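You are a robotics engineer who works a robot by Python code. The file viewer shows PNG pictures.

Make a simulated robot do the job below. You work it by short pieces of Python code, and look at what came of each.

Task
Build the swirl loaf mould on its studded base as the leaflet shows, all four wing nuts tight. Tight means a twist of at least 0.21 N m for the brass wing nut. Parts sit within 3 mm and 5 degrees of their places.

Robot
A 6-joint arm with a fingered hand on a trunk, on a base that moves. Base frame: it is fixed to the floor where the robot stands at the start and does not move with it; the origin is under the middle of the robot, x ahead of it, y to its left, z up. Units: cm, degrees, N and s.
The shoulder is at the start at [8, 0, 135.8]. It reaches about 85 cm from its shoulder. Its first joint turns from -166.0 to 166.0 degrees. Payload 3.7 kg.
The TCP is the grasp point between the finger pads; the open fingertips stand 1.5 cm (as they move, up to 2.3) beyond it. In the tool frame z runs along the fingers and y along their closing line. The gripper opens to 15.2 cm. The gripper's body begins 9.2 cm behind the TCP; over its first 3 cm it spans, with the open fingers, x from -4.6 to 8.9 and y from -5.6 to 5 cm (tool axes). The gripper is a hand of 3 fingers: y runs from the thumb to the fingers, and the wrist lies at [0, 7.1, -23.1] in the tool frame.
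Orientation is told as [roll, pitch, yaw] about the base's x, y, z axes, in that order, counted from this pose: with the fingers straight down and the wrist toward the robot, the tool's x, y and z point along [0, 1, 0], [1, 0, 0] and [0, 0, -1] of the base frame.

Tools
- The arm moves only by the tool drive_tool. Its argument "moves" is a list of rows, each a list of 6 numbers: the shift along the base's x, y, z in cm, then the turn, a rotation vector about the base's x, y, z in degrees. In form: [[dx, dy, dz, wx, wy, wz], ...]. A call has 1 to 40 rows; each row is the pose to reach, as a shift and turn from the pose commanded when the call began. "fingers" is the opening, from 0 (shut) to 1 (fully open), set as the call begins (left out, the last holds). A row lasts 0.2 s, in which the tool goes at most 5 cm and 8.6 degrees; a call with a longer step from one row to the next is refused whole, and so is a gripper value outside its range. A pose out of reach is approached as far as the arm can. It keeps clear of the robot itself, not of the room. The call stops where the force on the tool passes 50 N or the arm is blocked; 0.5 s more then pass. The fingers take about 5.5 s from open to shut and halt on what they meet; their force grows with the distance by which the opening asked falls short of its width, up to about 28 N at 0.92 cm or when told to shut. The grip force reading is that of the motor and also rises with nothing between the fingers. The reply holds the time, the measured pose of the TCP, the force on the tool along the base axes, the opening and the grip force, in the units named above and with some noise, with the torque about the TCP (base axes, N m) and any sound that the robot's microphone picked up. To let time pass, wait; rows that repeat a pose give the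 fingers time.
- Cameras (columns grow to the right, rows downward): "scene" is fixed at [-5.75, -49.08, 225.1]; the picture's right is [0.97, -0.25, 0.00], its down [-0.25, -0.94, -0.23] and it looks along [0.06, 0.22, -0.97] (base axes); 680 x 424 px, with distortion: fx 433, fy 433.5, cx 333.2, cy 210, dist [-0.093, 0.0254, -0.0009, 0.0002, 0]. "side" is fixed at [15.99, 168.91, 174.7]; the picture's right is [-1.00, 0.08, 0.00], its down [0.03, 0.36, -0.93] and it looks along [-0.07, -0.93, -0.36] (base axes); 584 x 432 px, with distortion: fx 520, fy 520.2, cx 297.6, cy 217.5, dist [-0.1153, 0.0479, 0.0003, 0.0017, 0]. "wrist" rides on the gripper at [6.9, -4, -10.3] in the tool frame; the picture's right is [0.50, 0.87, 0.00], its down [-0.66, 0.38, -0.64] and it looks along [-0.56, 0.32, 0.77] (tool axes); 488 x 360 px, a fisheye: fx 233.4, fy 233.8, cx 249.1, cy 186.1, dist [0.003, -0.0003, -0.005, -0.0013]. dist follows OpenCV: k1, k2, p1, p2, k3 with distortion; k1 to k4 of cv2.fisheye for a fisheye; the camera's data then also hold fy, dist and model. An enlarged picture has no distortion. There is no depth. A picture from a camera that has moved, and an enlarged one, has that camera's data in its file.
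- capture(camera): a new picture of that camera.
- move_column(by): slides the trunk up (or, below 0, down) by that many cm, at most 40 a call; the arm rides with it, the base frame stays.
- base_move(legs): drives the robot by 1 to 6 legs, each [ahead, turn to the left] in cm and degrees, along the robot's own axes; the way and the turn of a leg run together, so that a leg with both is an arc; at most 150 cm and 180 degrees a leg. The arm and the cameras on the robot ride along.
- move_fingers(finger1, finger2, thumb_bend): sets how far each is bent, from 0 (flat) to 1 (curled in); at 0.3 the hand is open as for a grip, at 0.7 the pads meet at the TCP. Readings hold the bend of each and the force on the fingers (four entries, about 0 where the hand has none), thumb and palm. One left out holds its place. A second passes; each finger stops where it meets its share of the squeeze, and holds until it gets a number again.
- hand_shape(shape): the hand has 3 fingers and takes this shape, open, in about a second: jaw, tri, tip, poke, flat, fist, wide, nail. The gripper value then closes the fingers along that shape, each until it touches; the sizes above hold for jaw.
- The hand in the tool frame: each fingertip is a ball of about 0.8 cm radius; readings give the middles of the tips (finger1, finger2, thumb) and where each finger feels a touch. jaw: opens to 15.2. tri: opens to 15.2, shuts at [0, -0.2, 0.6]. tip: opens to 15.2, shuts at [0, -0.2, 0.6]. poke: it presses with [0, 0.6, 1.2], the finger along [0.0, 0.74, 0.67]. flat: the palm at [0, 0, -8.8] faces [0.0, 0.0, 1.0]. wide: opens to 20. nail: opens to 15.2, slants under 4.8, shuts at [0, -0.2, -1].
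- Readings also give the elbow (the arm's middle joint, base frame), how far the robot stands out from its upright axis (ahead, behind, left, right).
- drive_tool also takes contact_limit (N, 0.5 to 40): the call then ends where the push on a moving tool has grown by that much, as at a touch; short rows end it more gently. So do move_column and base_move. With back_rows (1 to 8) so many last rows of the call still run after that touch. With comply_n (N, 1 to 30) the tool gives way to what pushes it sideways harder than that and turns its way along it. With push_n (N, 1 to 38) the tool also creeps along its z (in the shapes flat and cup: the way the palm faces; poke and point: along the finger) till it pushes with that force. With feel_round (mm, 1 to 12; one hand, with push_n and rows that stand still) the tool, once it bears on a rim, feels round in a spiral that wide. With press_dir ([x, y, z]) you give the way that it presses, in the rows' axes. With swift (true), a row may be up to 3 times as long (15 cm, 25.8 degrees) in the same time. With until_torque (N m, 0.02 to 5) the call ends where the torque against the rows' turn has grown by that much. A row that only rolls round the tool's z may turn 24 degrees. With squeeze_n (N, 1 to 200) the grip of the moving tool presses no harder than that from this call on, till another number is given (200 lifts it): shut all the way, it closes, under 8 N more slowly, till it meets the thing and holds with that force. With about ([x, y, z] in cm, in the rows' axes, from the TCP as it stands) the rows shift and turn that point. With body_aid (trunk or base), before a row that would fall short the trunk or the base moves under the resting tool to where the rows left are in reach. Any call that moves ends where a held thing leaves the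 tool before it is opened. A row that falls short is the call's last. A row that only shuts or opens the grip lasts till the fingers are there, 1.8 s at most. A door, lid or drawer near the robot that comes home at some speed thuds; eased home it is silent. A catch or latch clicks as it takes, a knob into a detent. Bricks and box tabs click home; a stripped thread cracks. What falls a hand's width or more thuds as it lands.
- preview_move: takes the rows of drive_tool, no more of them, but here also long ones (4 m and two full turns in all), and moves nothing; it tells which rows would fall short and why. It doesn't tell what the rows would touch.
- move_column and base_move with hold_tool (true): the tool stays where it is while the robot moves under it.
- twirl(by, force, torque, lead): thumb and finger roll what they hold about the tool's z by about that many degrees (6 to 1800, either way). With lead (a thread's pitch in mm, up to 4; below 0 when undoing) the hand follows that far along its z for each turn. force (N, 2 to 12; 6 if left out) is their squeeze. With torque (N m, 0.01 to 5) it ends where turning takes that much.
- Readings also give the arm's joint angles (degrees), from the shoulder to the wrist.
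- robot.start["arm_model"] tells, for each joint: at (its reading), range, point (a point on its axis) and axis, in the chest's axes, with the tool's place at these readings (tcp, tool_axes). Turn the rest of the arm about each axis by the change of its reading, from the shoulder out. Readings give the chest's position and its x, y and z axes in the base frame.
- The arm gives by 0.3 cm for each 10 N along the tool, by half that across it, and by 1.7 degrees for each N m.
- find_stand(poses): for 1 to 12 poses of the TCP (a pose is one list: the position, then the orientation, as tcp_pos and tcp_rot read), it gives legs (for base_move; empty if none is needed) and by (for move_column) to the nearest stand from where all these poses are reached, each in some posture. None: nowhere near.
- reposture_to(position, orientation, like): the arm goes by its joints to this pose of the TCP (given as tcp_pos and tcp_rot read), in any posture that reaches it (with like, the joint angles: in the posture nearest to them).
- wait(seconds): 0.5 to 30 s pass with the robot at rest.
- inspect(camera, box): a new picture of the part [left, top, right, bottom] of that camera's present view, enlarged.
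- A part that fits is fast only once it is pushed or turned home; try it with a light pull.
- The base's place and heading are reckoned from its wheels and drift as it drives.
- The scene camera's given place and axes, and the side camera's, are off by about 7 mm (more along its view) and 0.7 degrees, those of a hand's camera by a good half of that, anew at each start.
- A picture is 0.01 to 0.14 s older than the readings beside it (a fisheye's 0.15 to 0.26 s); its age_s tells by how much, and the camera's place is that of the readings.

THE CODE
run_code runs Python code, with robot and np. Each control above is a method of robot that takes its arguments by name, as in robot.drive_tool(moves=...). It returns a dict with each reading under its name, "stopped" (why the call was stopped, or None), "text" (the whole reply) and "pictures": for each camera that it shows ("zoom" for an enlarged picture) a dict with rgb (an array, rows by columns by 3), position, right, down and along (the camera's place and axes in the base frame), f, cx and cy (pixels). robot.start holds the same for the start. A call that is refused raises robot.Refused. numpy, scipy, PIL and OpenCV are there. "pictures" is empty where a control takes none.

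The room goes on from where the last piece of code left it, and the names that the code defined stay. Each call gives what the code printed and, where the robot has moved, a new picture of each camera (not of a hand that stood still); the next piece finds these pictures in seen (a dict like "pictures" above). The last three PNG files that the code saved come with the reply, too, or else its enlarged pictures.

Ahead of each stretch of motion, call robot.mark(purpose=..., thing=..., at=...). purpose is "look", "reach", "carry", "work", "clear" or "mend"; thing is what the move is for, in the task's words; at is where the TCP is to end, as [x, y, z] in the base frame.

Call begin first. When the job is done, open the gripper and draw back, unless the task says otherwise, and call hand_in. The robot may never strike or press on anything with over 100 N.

Request:
begin()

```text
The code runs in /workdir/runs/start0.
clock: 0.0
tcp_pos: [20.52, -55.24, 104.76]
tcp_rot: [-0.1, 0.0, -0.1]
force: [0.2, 0.2, 0.5]
wrist_torque: [-0.01, -0.02, 0.01]
gripper_width: 15.2
finger_force: 0.1
shape: jaw
bend: [0.3, 0.3, 0.3]
finger forces: [0.0, 0.1, 0.1, 0.0, 0.1, 0.1]
fingertips: [[7.27, 4.2, 0.7], [-7.29, 4.21, 0.56], [-0.04, -8.38, 0.61]]
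joint angles: [70.5, 64.8, 0.0, 40.2, -41.5, -113.9, -84.9]
elbow: [18.94, -30.33, 124.45]
trunk travel left (down, up): [-71.8, 12.2]
robot x, y, heading: [-0.16, -0.25, 0.3]
stands out: [33.0, 26.8, 30.4, 63.8]
chest position: [-0.03, -0.05, 135.77]
chest axes: [[1.0, 0.0, 0.0], [0.0, 1.0, 0.0002], [0.0, -0.0002, 1.0]]
at 0 s; pictures: scene, wrist, side
```

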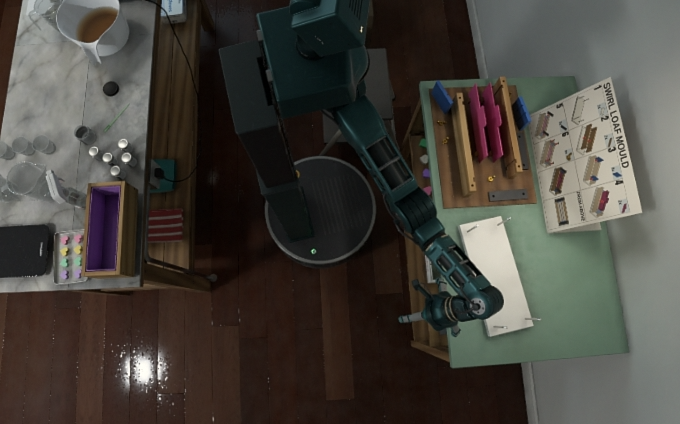

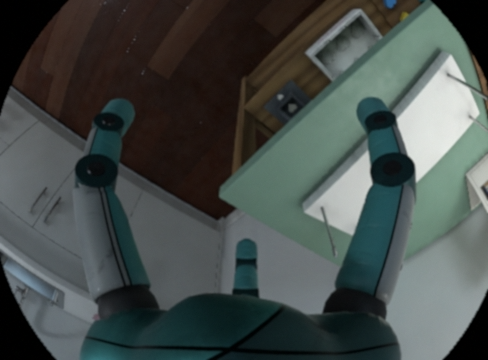

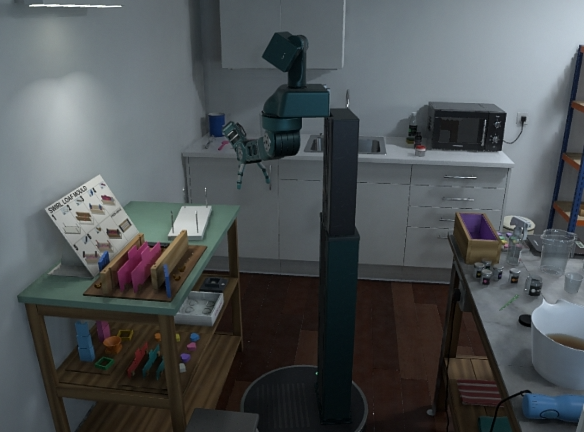

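```python
print(robot.start.keys())
print(robot.start['arm_model'])
from PIL import Image
def zoom(cam,box,name=None,rot=0):
    r=robot.inspect(camera=cam,box=box)
    p=r['pictures']['zoom']
    if name:
        im=Image.fromarray(p['rgb'])
        if rot: im=im.rotate(rot,expand=True)
        im.save(name)
    return p
z1=zoom('scene',[520,70,650,240],'leaf.png',90)
z2=zoom('scene',[420,70,545,215],'tray.png')
z3=zoom('scene',[440,205,560,345],'base.png')
print({k:v for k,v in z1.items() if k!='rgb'}, z1['rgb'].shape)
```

```text
dict_keys(['stopped', 'text', 'clock', 'tcp_pos', 'tcp_rot', 'force', 'wrist_torque', 'gripper_width', 'finger_force', 'shape', 'bend', 'finger forces', 'fingertips', 'joint angles', 'elbow', 'trunk travel left (down, up)', 'robot x, y, heading', 'stands out', 'chest position', 'chest axes', 'pictures', 'arm_model'])
{'at': [70.52, 64.83, 0.0, 40.17, -41.48, -113.93, -84.92], 'range': [[-164.0, 164.0], [-66.0, 124.0], [0.0, 0.0], [2.0, 147.0], [-164.0, 164.0], [-115.0, 55.0], [-172.0, 172.0]], 'point': [[8.0, 0.03, 9.83], [8.0, 0.03, 0.01], [11.09, -8.71, -4.35], [18.8, -30.5, -11.33], [21.8, -38.98, -12.55], [27.53, -55.19, -7.94], [23.03, -55.19, -13.3]], 'axis': [[0.0, -0.0002, -1.0], [-0.9428, -0.3335, 0.0001], [0.0, 0.0, 0.0], [-0.9428, -0.3335, 0.0001], [0.3221, -0.9106, 0.259], [-0.7635, -0.0881, 0.6398], [-0.6423, 0.0001, -0.7665]], 'slides': [False, False, False, False, False, False, False], 'tcp': [20.48, -55.19, -31.0], 'tool_axes': [[0.0004, 1.0, -0.0002], [1.0, -0.0004, 0.0006], [0.0006, -0.0002, -1.0]]}
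{'position': array([ -5.75, -49.08, 225.1 ]), 'right': array([ 0.9677, -0.2523,  0.    ]), 'down': array([-0.2454, -0.9414, -0.2314]), 'along': array([ 0.0584,  0.2239, -0.9729]), 'f': 1024.7, 'cx': -210.1, 'cy': 348.3, 'age_s': 0.033} (423, 680, 3)
at 0 s; pictures: leaf.png, tray.png, base.png
```

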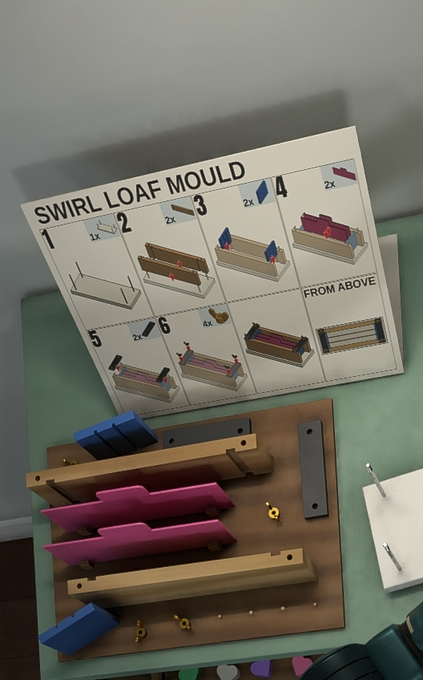

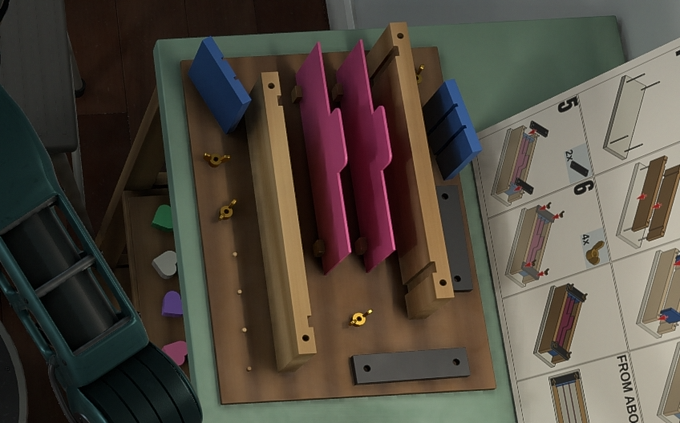

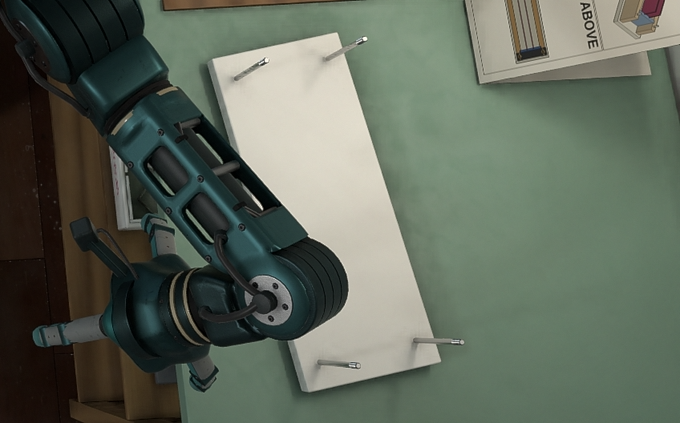

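```python
def zs(cam,box,name,rot=0,sc=1.5):
    p=robot.inspect(camera=cam,box=box)['pictures']['zoom']
    im=Image.fromarray(p['rgb'])
    if rot: im=im.rotate(rot,expand=True,resample=Image.BICUBIC)
    im=im.resize((int(im.width*sc),int(im.height*sc)),Image.LANCZOS)
    im.save(name); return p
zs('scene',[560,85,630,155],'a.png',80,2)
zs('scene',[570,145,640,220],'b.png',80,2)
zs('scene',[520,105,590,170],'c.png',80,2)
```

```text
at 0 s; pictures: a.png, b.png, c.png
```

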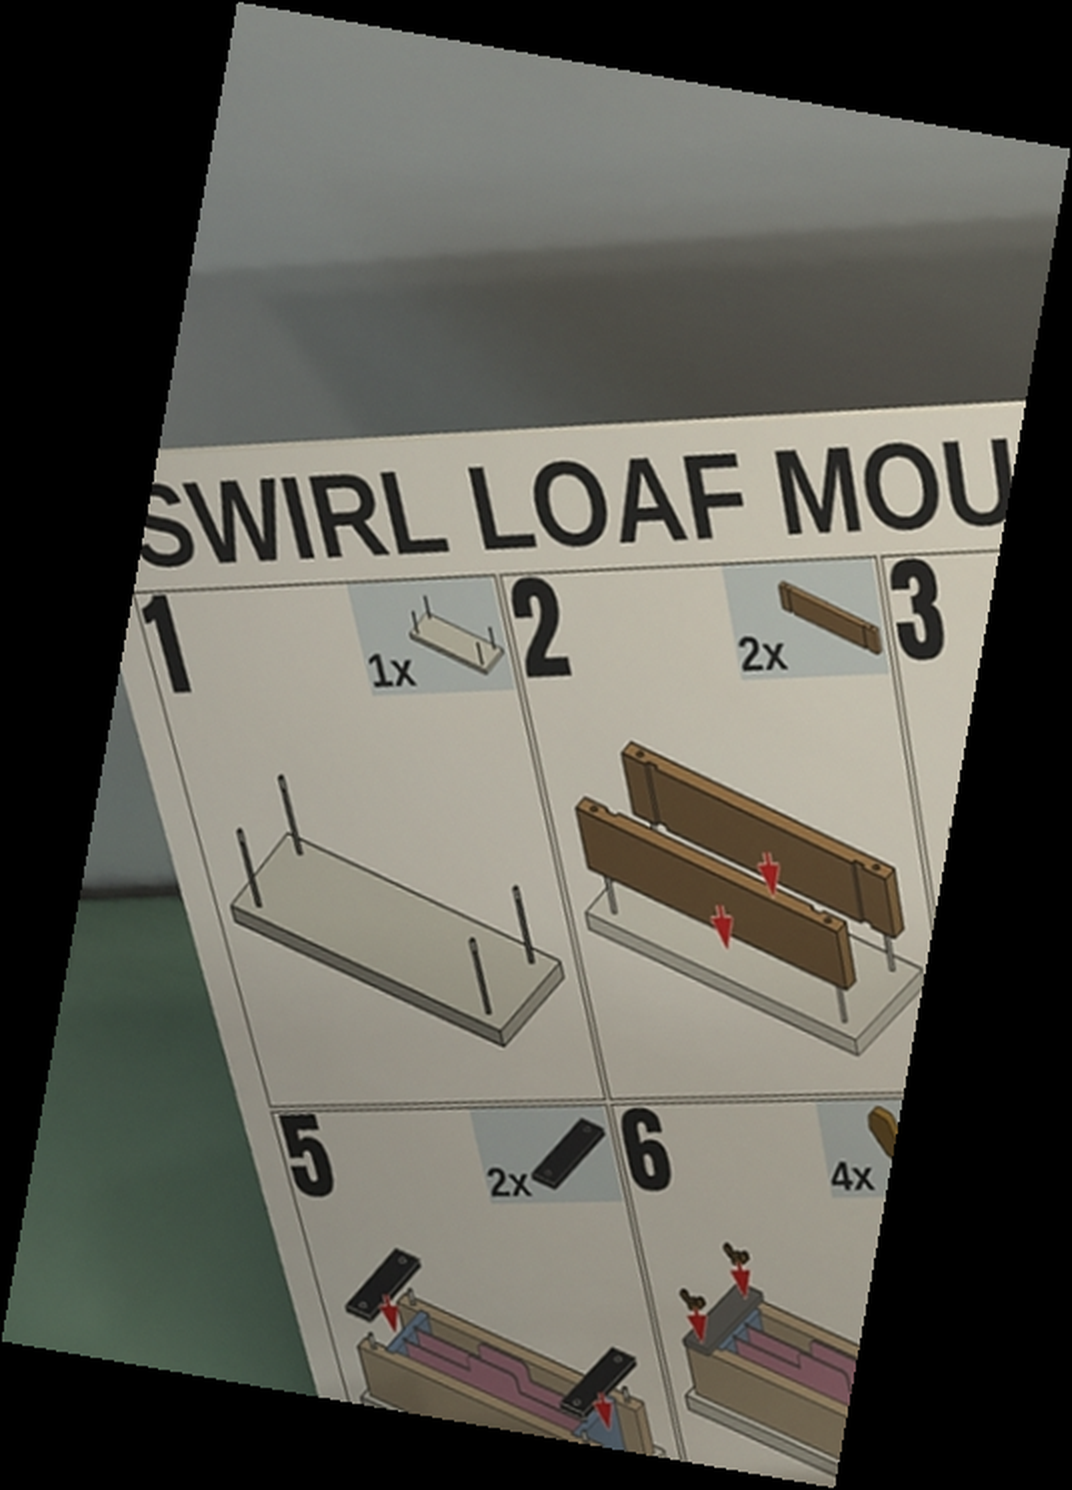

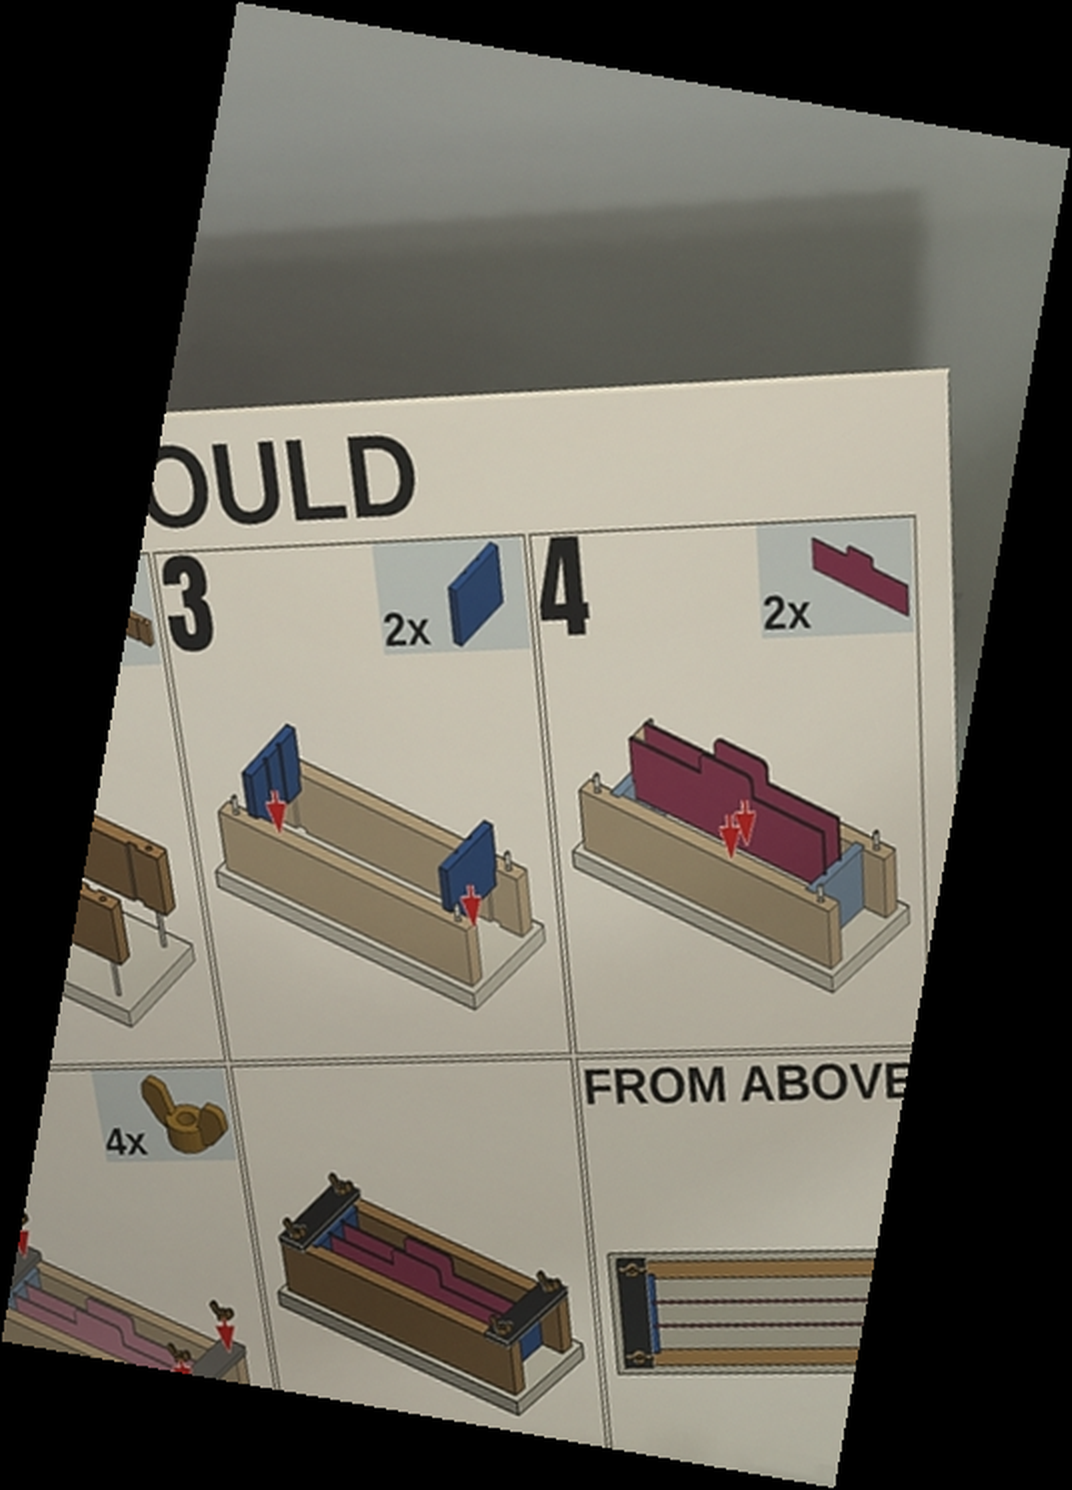

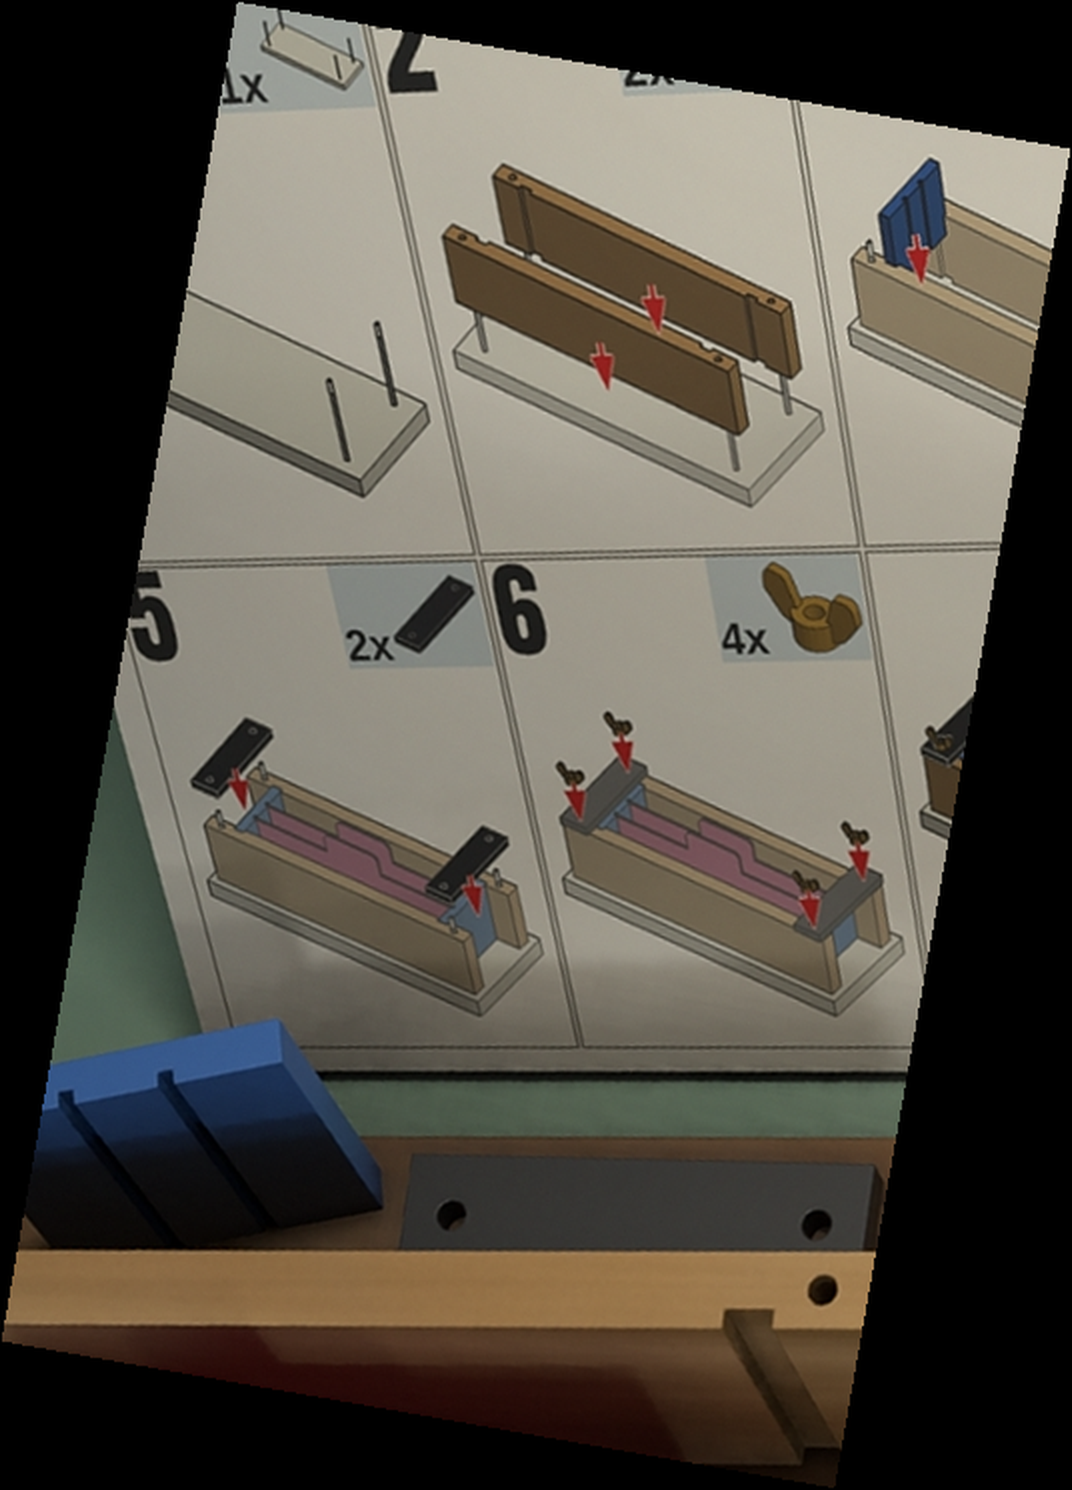

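```python
zs('scene',[530,160,595,232],'a.png',80,2)
zs('side',[75,215,215,315],'b.png',0,2)
zs('side',[140,175,240,250],'c.png',0,2)
```

```text
at 0 s; pictures: a.png, b.png, c.png
```

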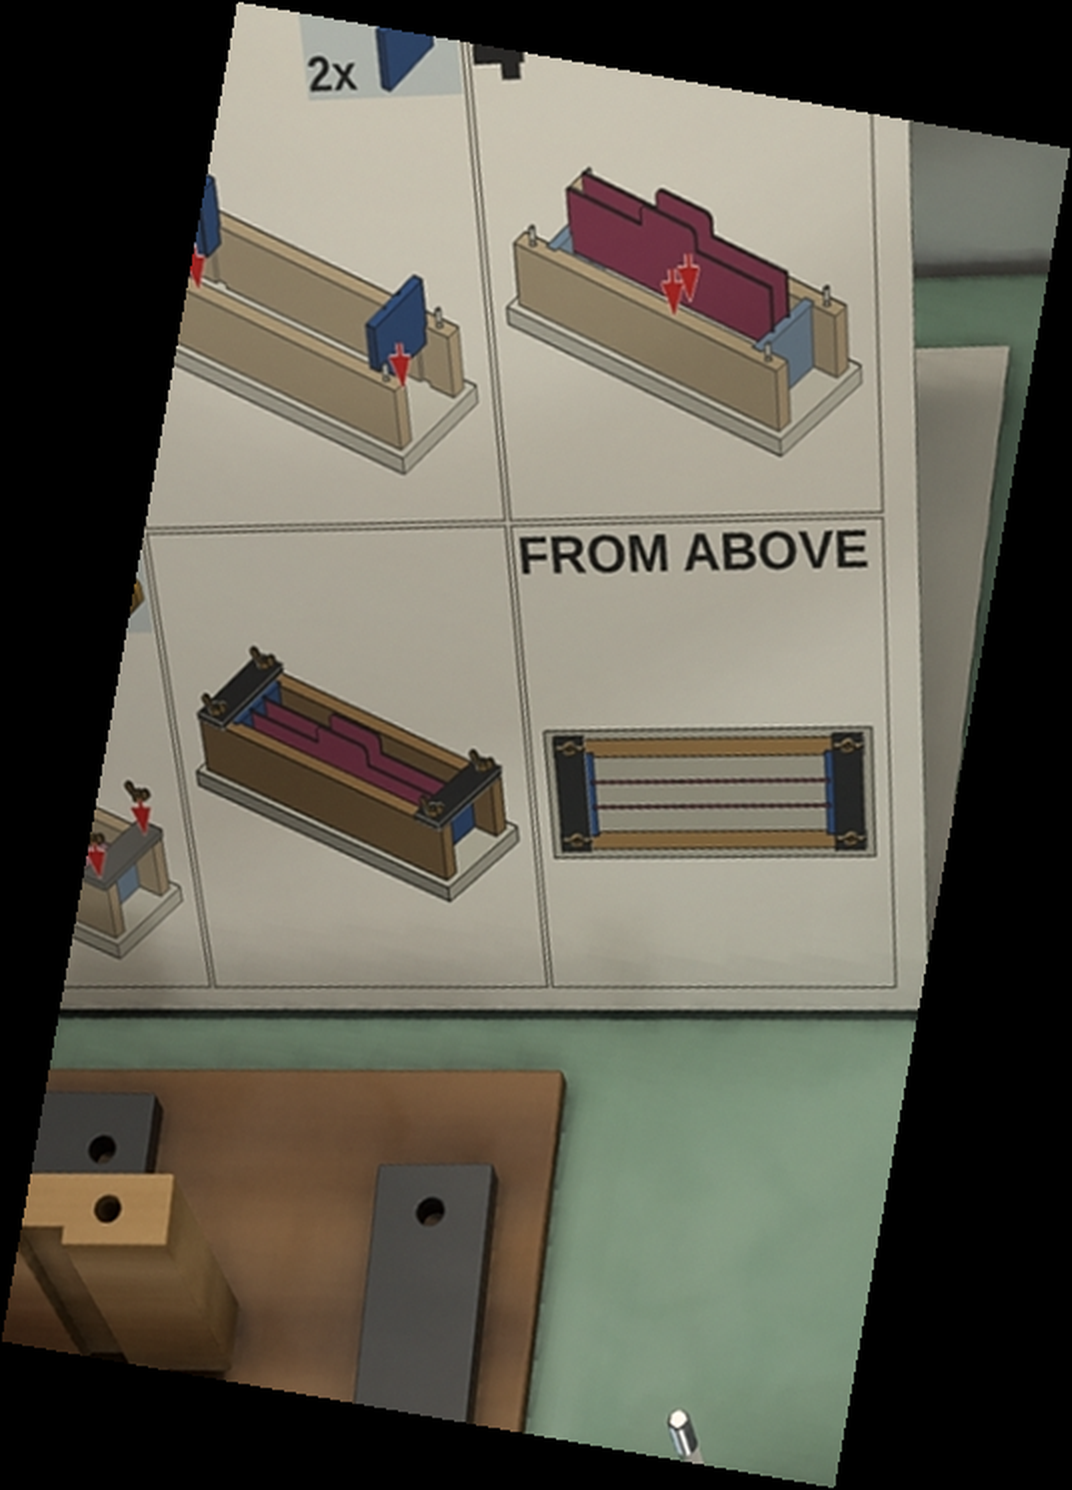

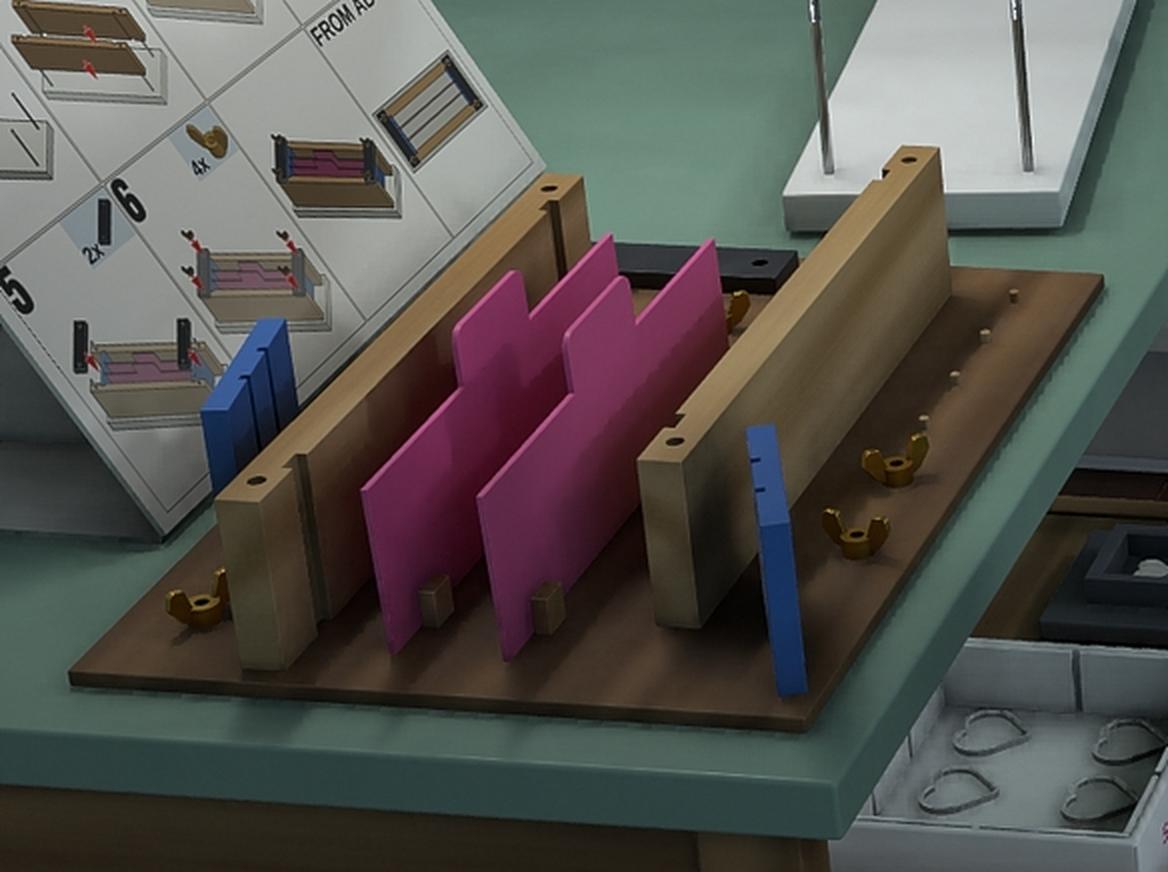

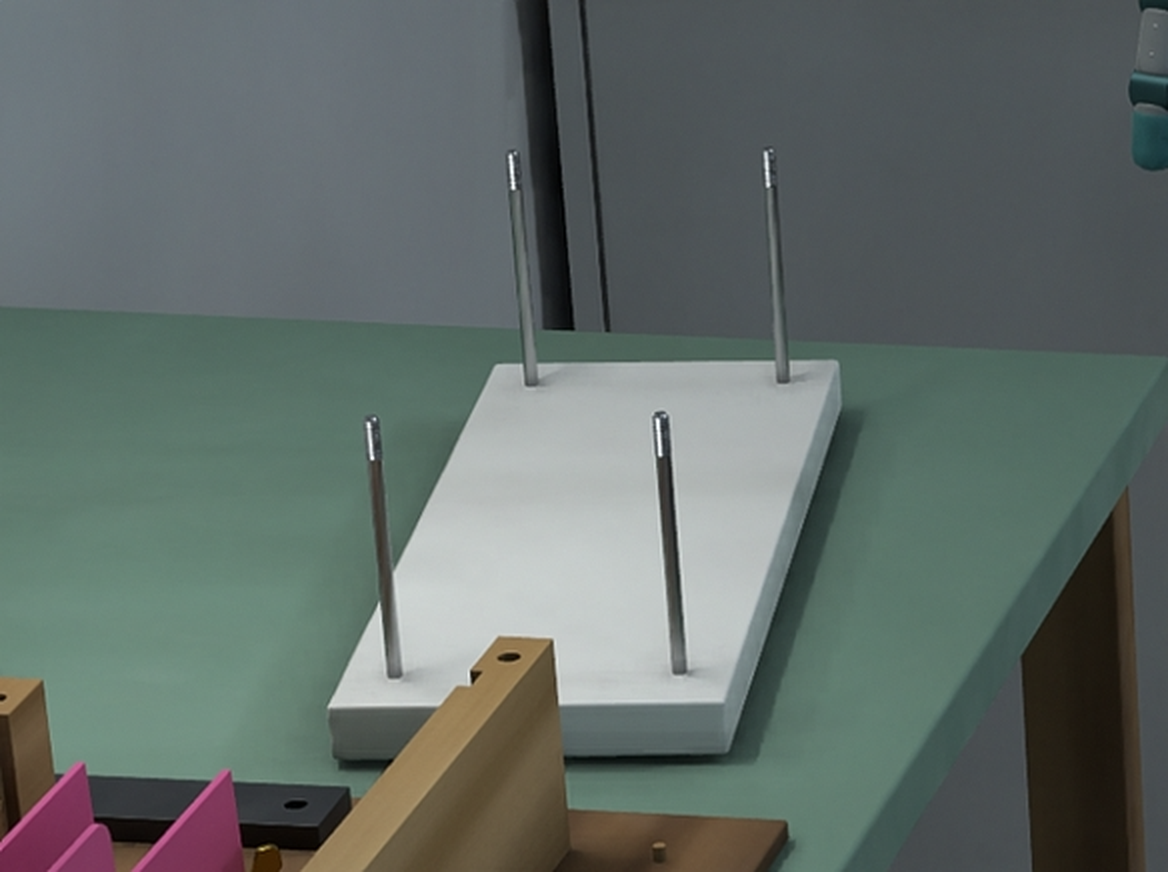

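```python
import cv2, json, pickle
from PIL import ImageDraw
from scipy.spatial.transform import Rotation as Rot
from scipy.optimize import least_squares
np.set_printoptions(precision=3,suppress=True,linewidth=150)
PICS={}
def grid(rgb,name,crop=None,sc=2,step=50,marks=None,gain=1.0):
    H,W=rgb.shape[:2]
    if crop is None: crop=[0,0,W,H]
    a=rgb
    if gain!=1.0: a=(255*np.clip((rgb/255.)**(1/gain),0,1)).astype(np.uint8)
    im=Image.fromarray(a).crop(crop)
    im=im.resize((int(im.width*sc),int(im.height*sc)),Image.BICUBIC)
    d=ImageDraw.Draw(im)
    if step:
      for x in range((crop[0]//step+1)*step,crop[2],step):
        X=(x-crop[0]+.5)*sc; d.line([X,0,X,8],fill=(255,255,0)); d.text((X+2,8),str(x),fill=(255,255,0))
      for y in range((crop[1]//step+1)*step,crop[3],step):
        Y=(y-crop[1]+.5)*sc; d.line([0,Y,8,Y],fill=(255,255,0)); d.text((10,Y-5),str(y),fill=(255,255,0))
    if marks is not None:
        for m in marks:
            X=(m[0]-crop[0]+.5)*sc-.5;Y=(m[1]-crop[1]+.5)*sc-.5
            col=m[2] if len(m)>2 else (255,0,0)
            d.line([X-5,Y,X+5,Y],fill=col);d.line([X,Y-5,X,Y+5],fill=col)
    im.save(name)
def Z(key,cam,box,show=True,sc=2,gain=1.0):
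    r=robot.inspect(camera=cam,box=box); p=r['pictures']['zoom']; p['cam']=cam
    PICS[key]=p
    if show: grid(p['rgb'],key+'.png',sc=sc,gain=gain)
    return p
p=Z('s1','scene',[425,72,538,142],gain=1.3); print({k:v for k,v in p.items() if k!='rgb'})
p=Z('s2','scene',[428,140,541,210],gain=1.3)
p=Z('s3','scene',[440,200,553,270])
```

```text
{'position': array([ -5.75, -49.08, 225.1 ]), 'right': array([ 0.968, -0.252,  0.   ]), 'down': array([-0.245, -0.941, -0.231]), 'along': array([ 0.058,  0.224, -0.973]), 'f': 2488.3, 'cx': -530.7, 'cy': 814.9, 'age_s': 0.033, 'cam': 'scene'}
at 0 s; pictures: s1.png, s2.png, s3.png
```

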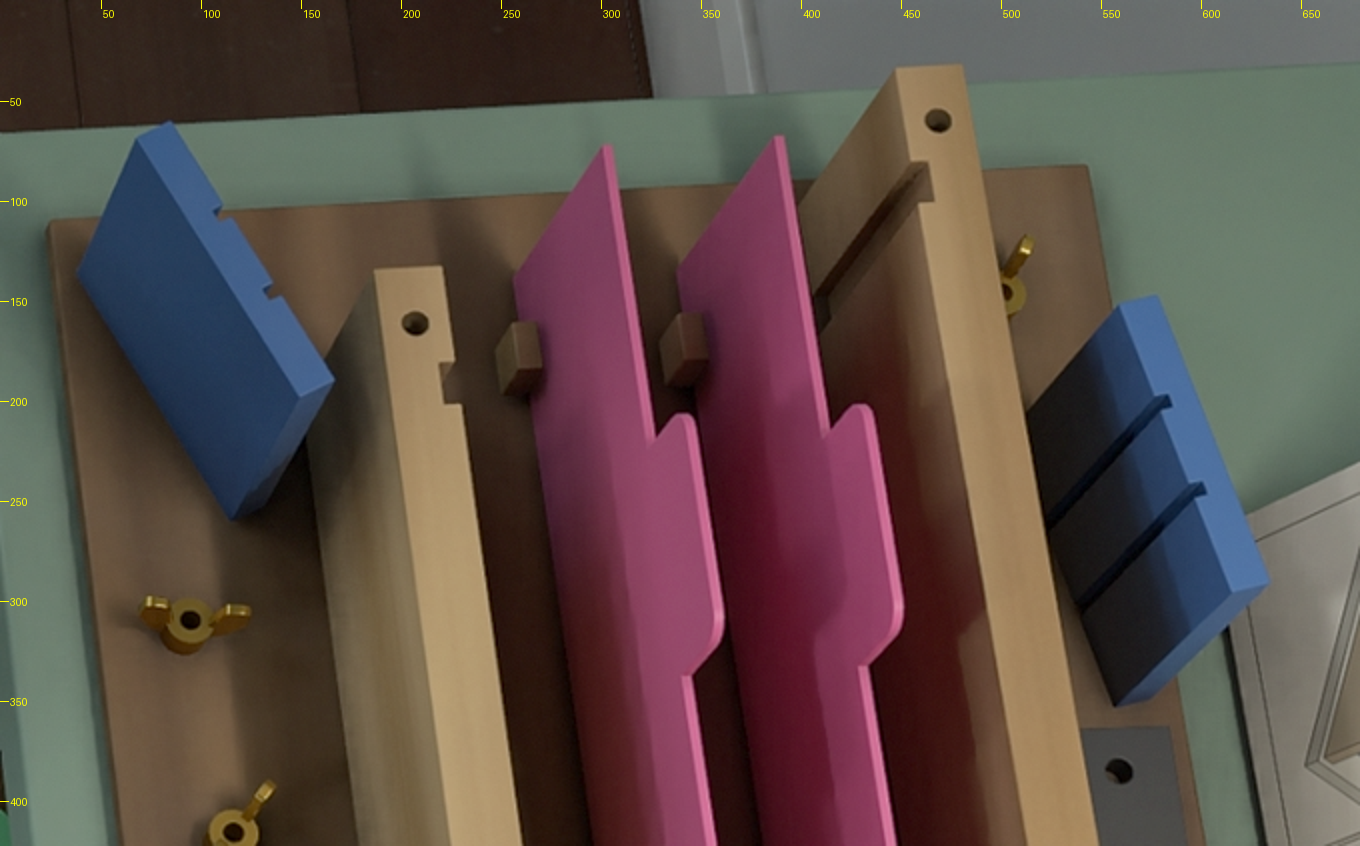

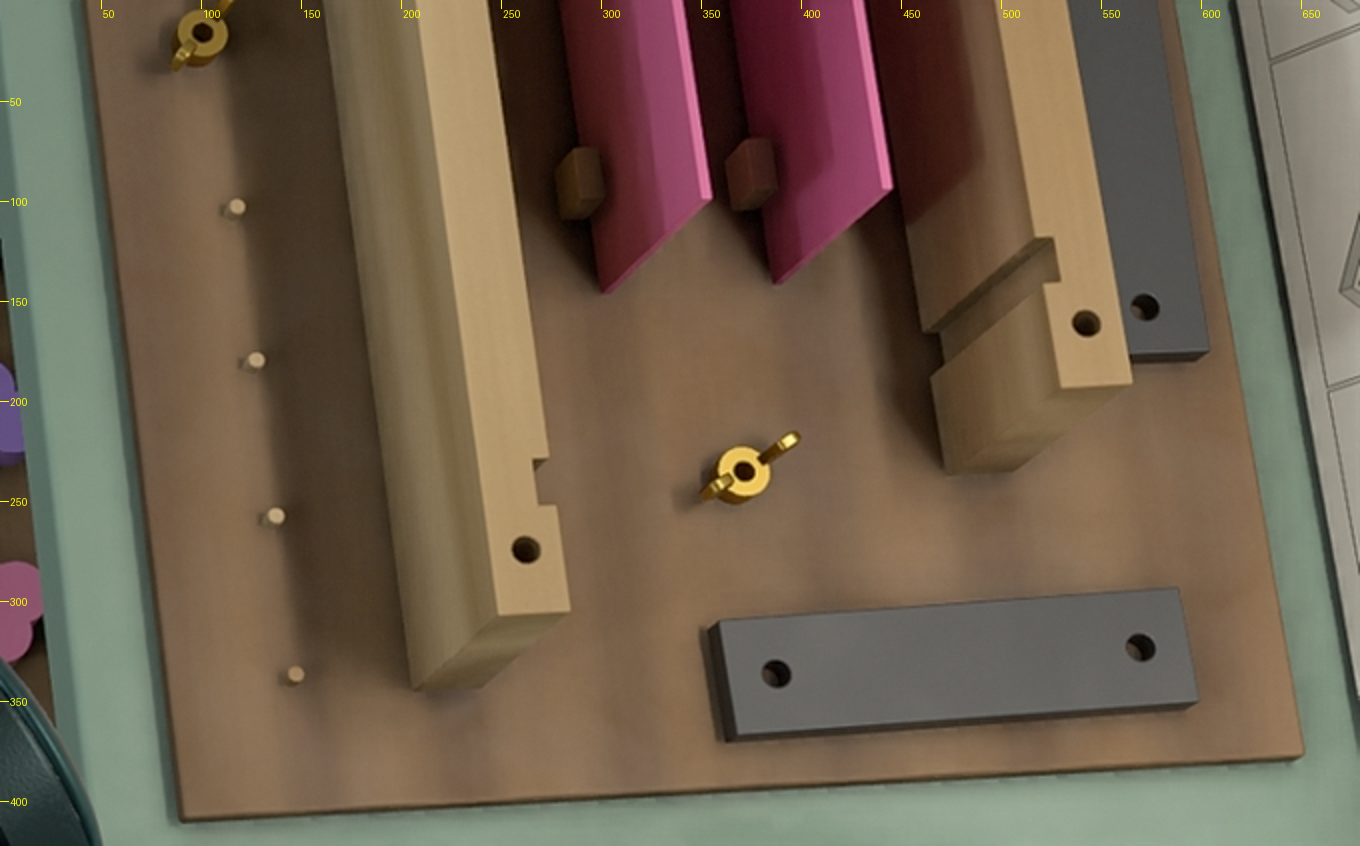

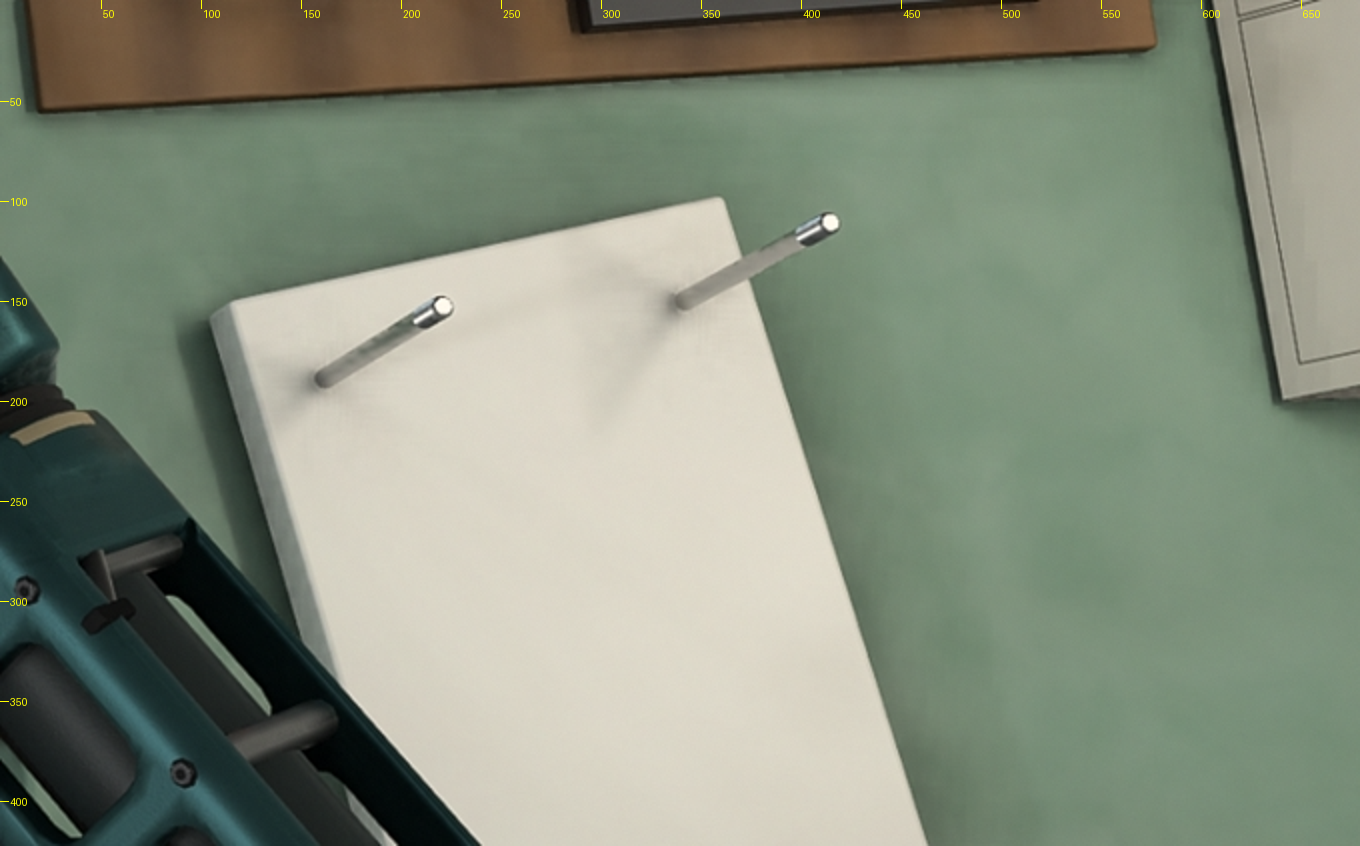

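```python
p=Z('s4','scene',[445,280,558,350])
p=Z('d1','side',[78,232,175,304],gain=1.4)
p=Z('d2','side',[125,225,222,297],gain=1.4)
print({k:v for k,v in p.items() if k!='rgb'})
```

```text
{'position': array([ 15.99, 168.91, 174.7 ]), 'right': array([-0.997,  0.078,  0.   ]), 'down': array([ 0.028,  0.362, -0.931]), 'along': array([-0.073, -0.929, -0.364]), 'f': 3045.7, 'cx': 1028.2, 'cy': -40.3, 'age_s': 0.028, 'cam': 'side'}
at 0 s; pictures: s4.png, d1.png, d2.png
```

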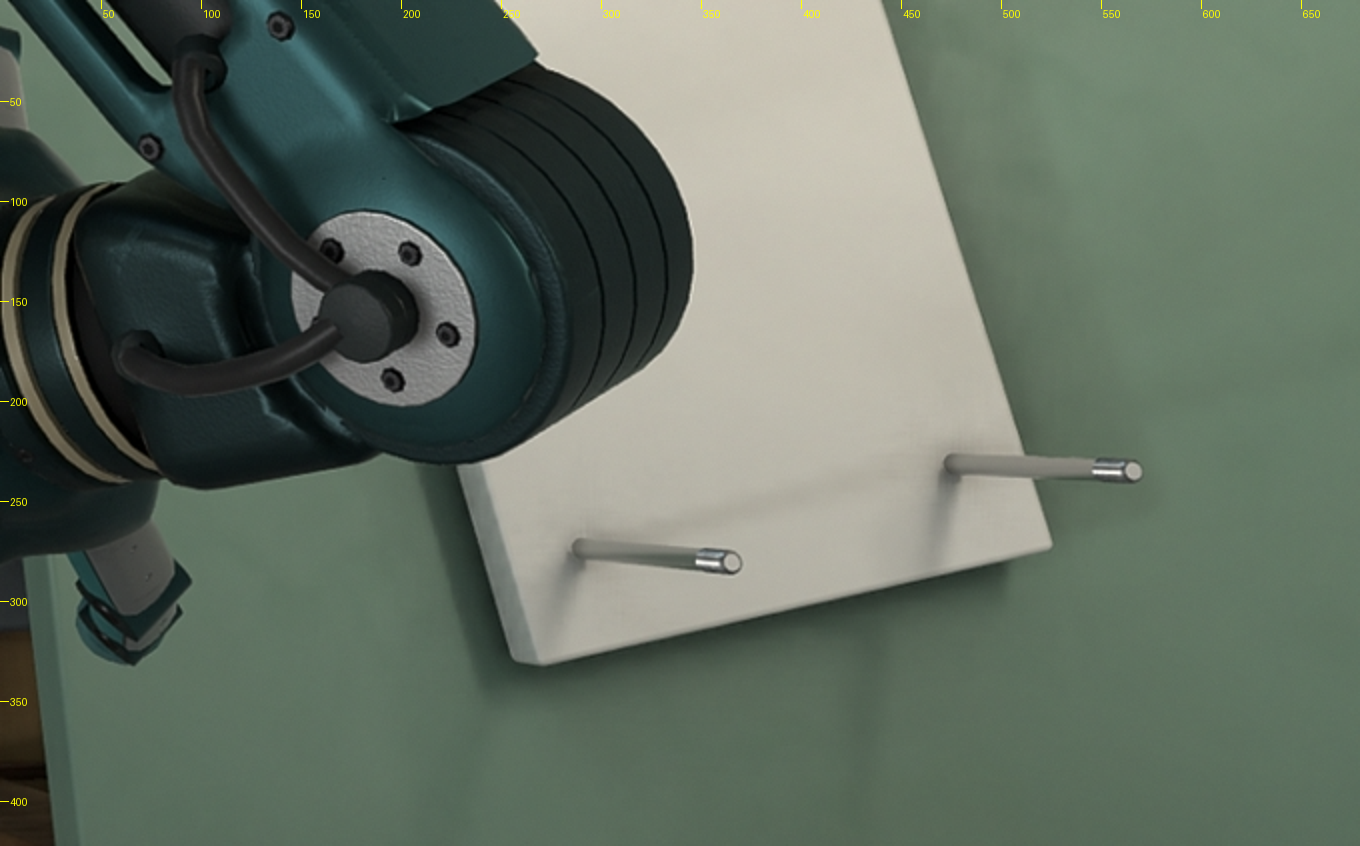

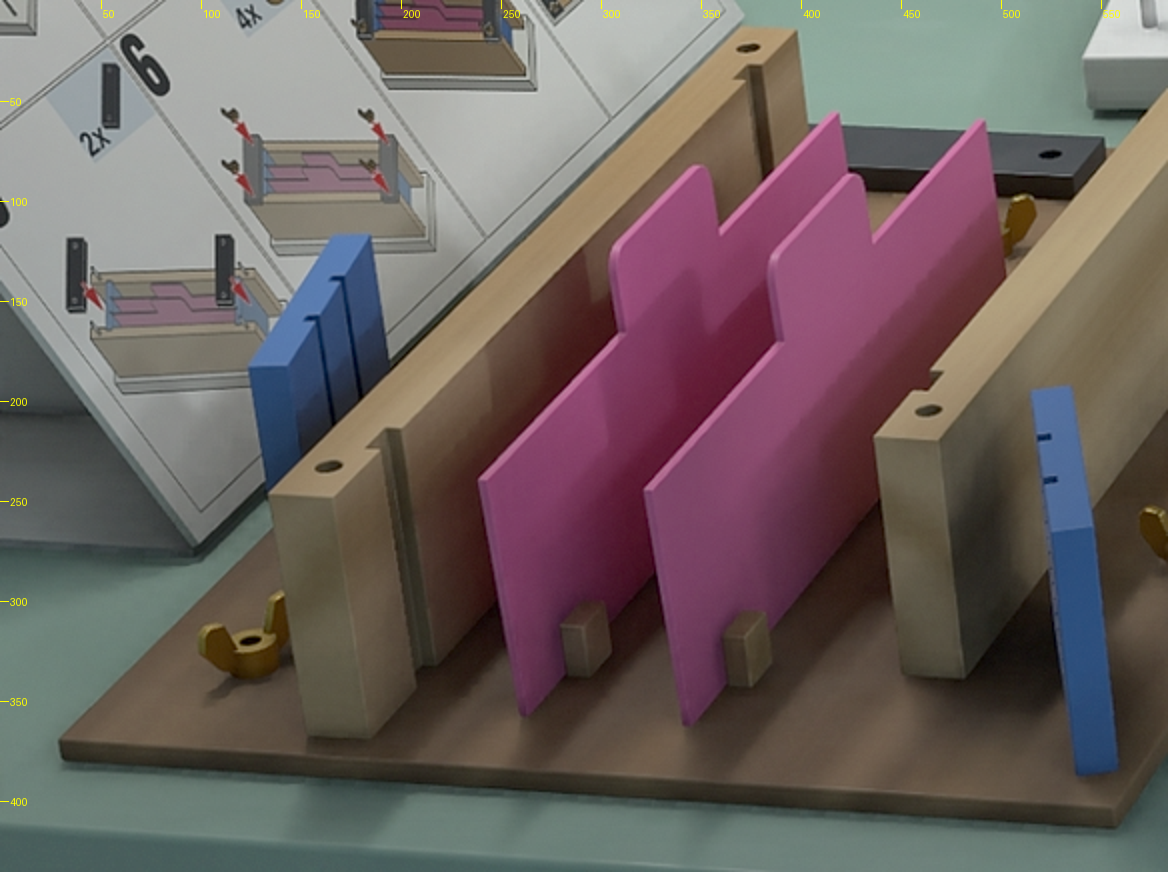

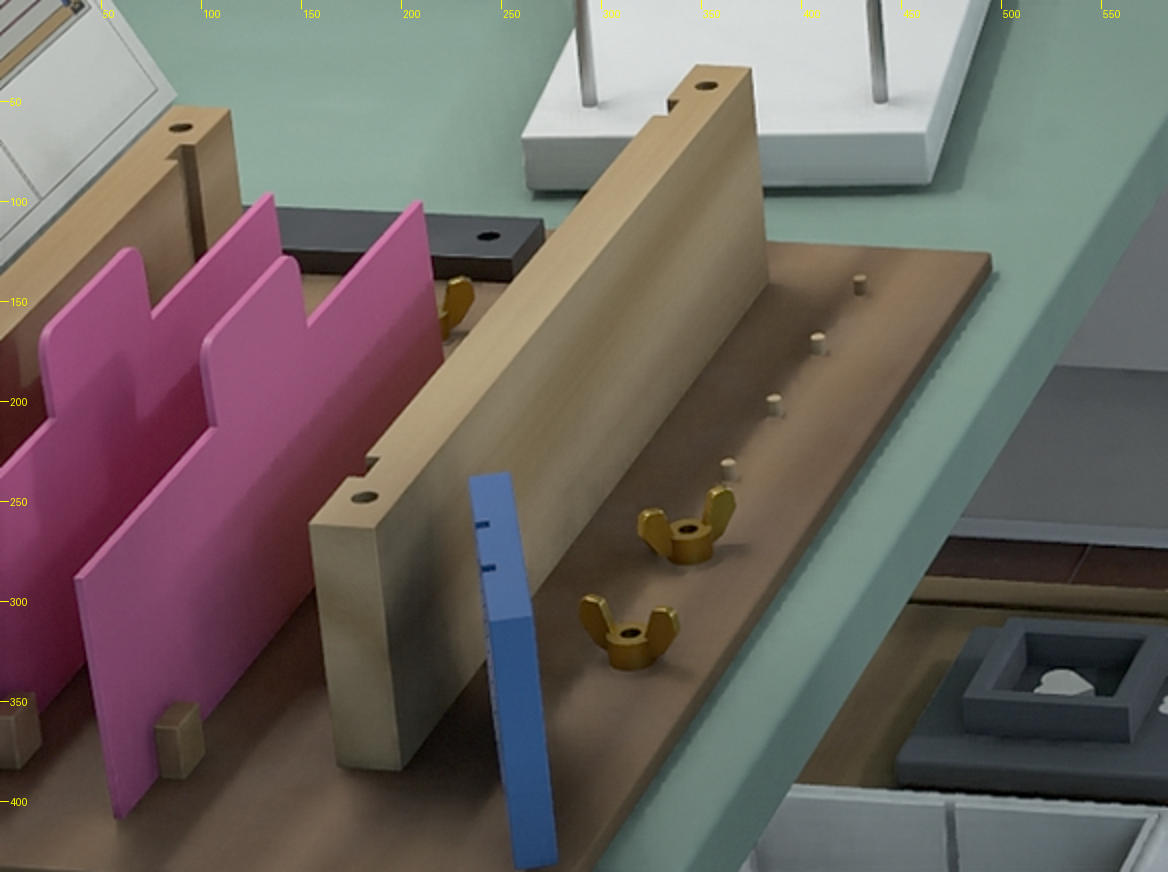

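```python
p=Z('d3','side',[150,178,247,250],gain=1.2)
p=Z('d4','side',[200,122,297,194],gain=1.4)
p=Z('s5','scene',[385,272,498,342],gain=1.5)
```

```text
at 0 s; pictures: d3.png, d4.png, s5.png
```

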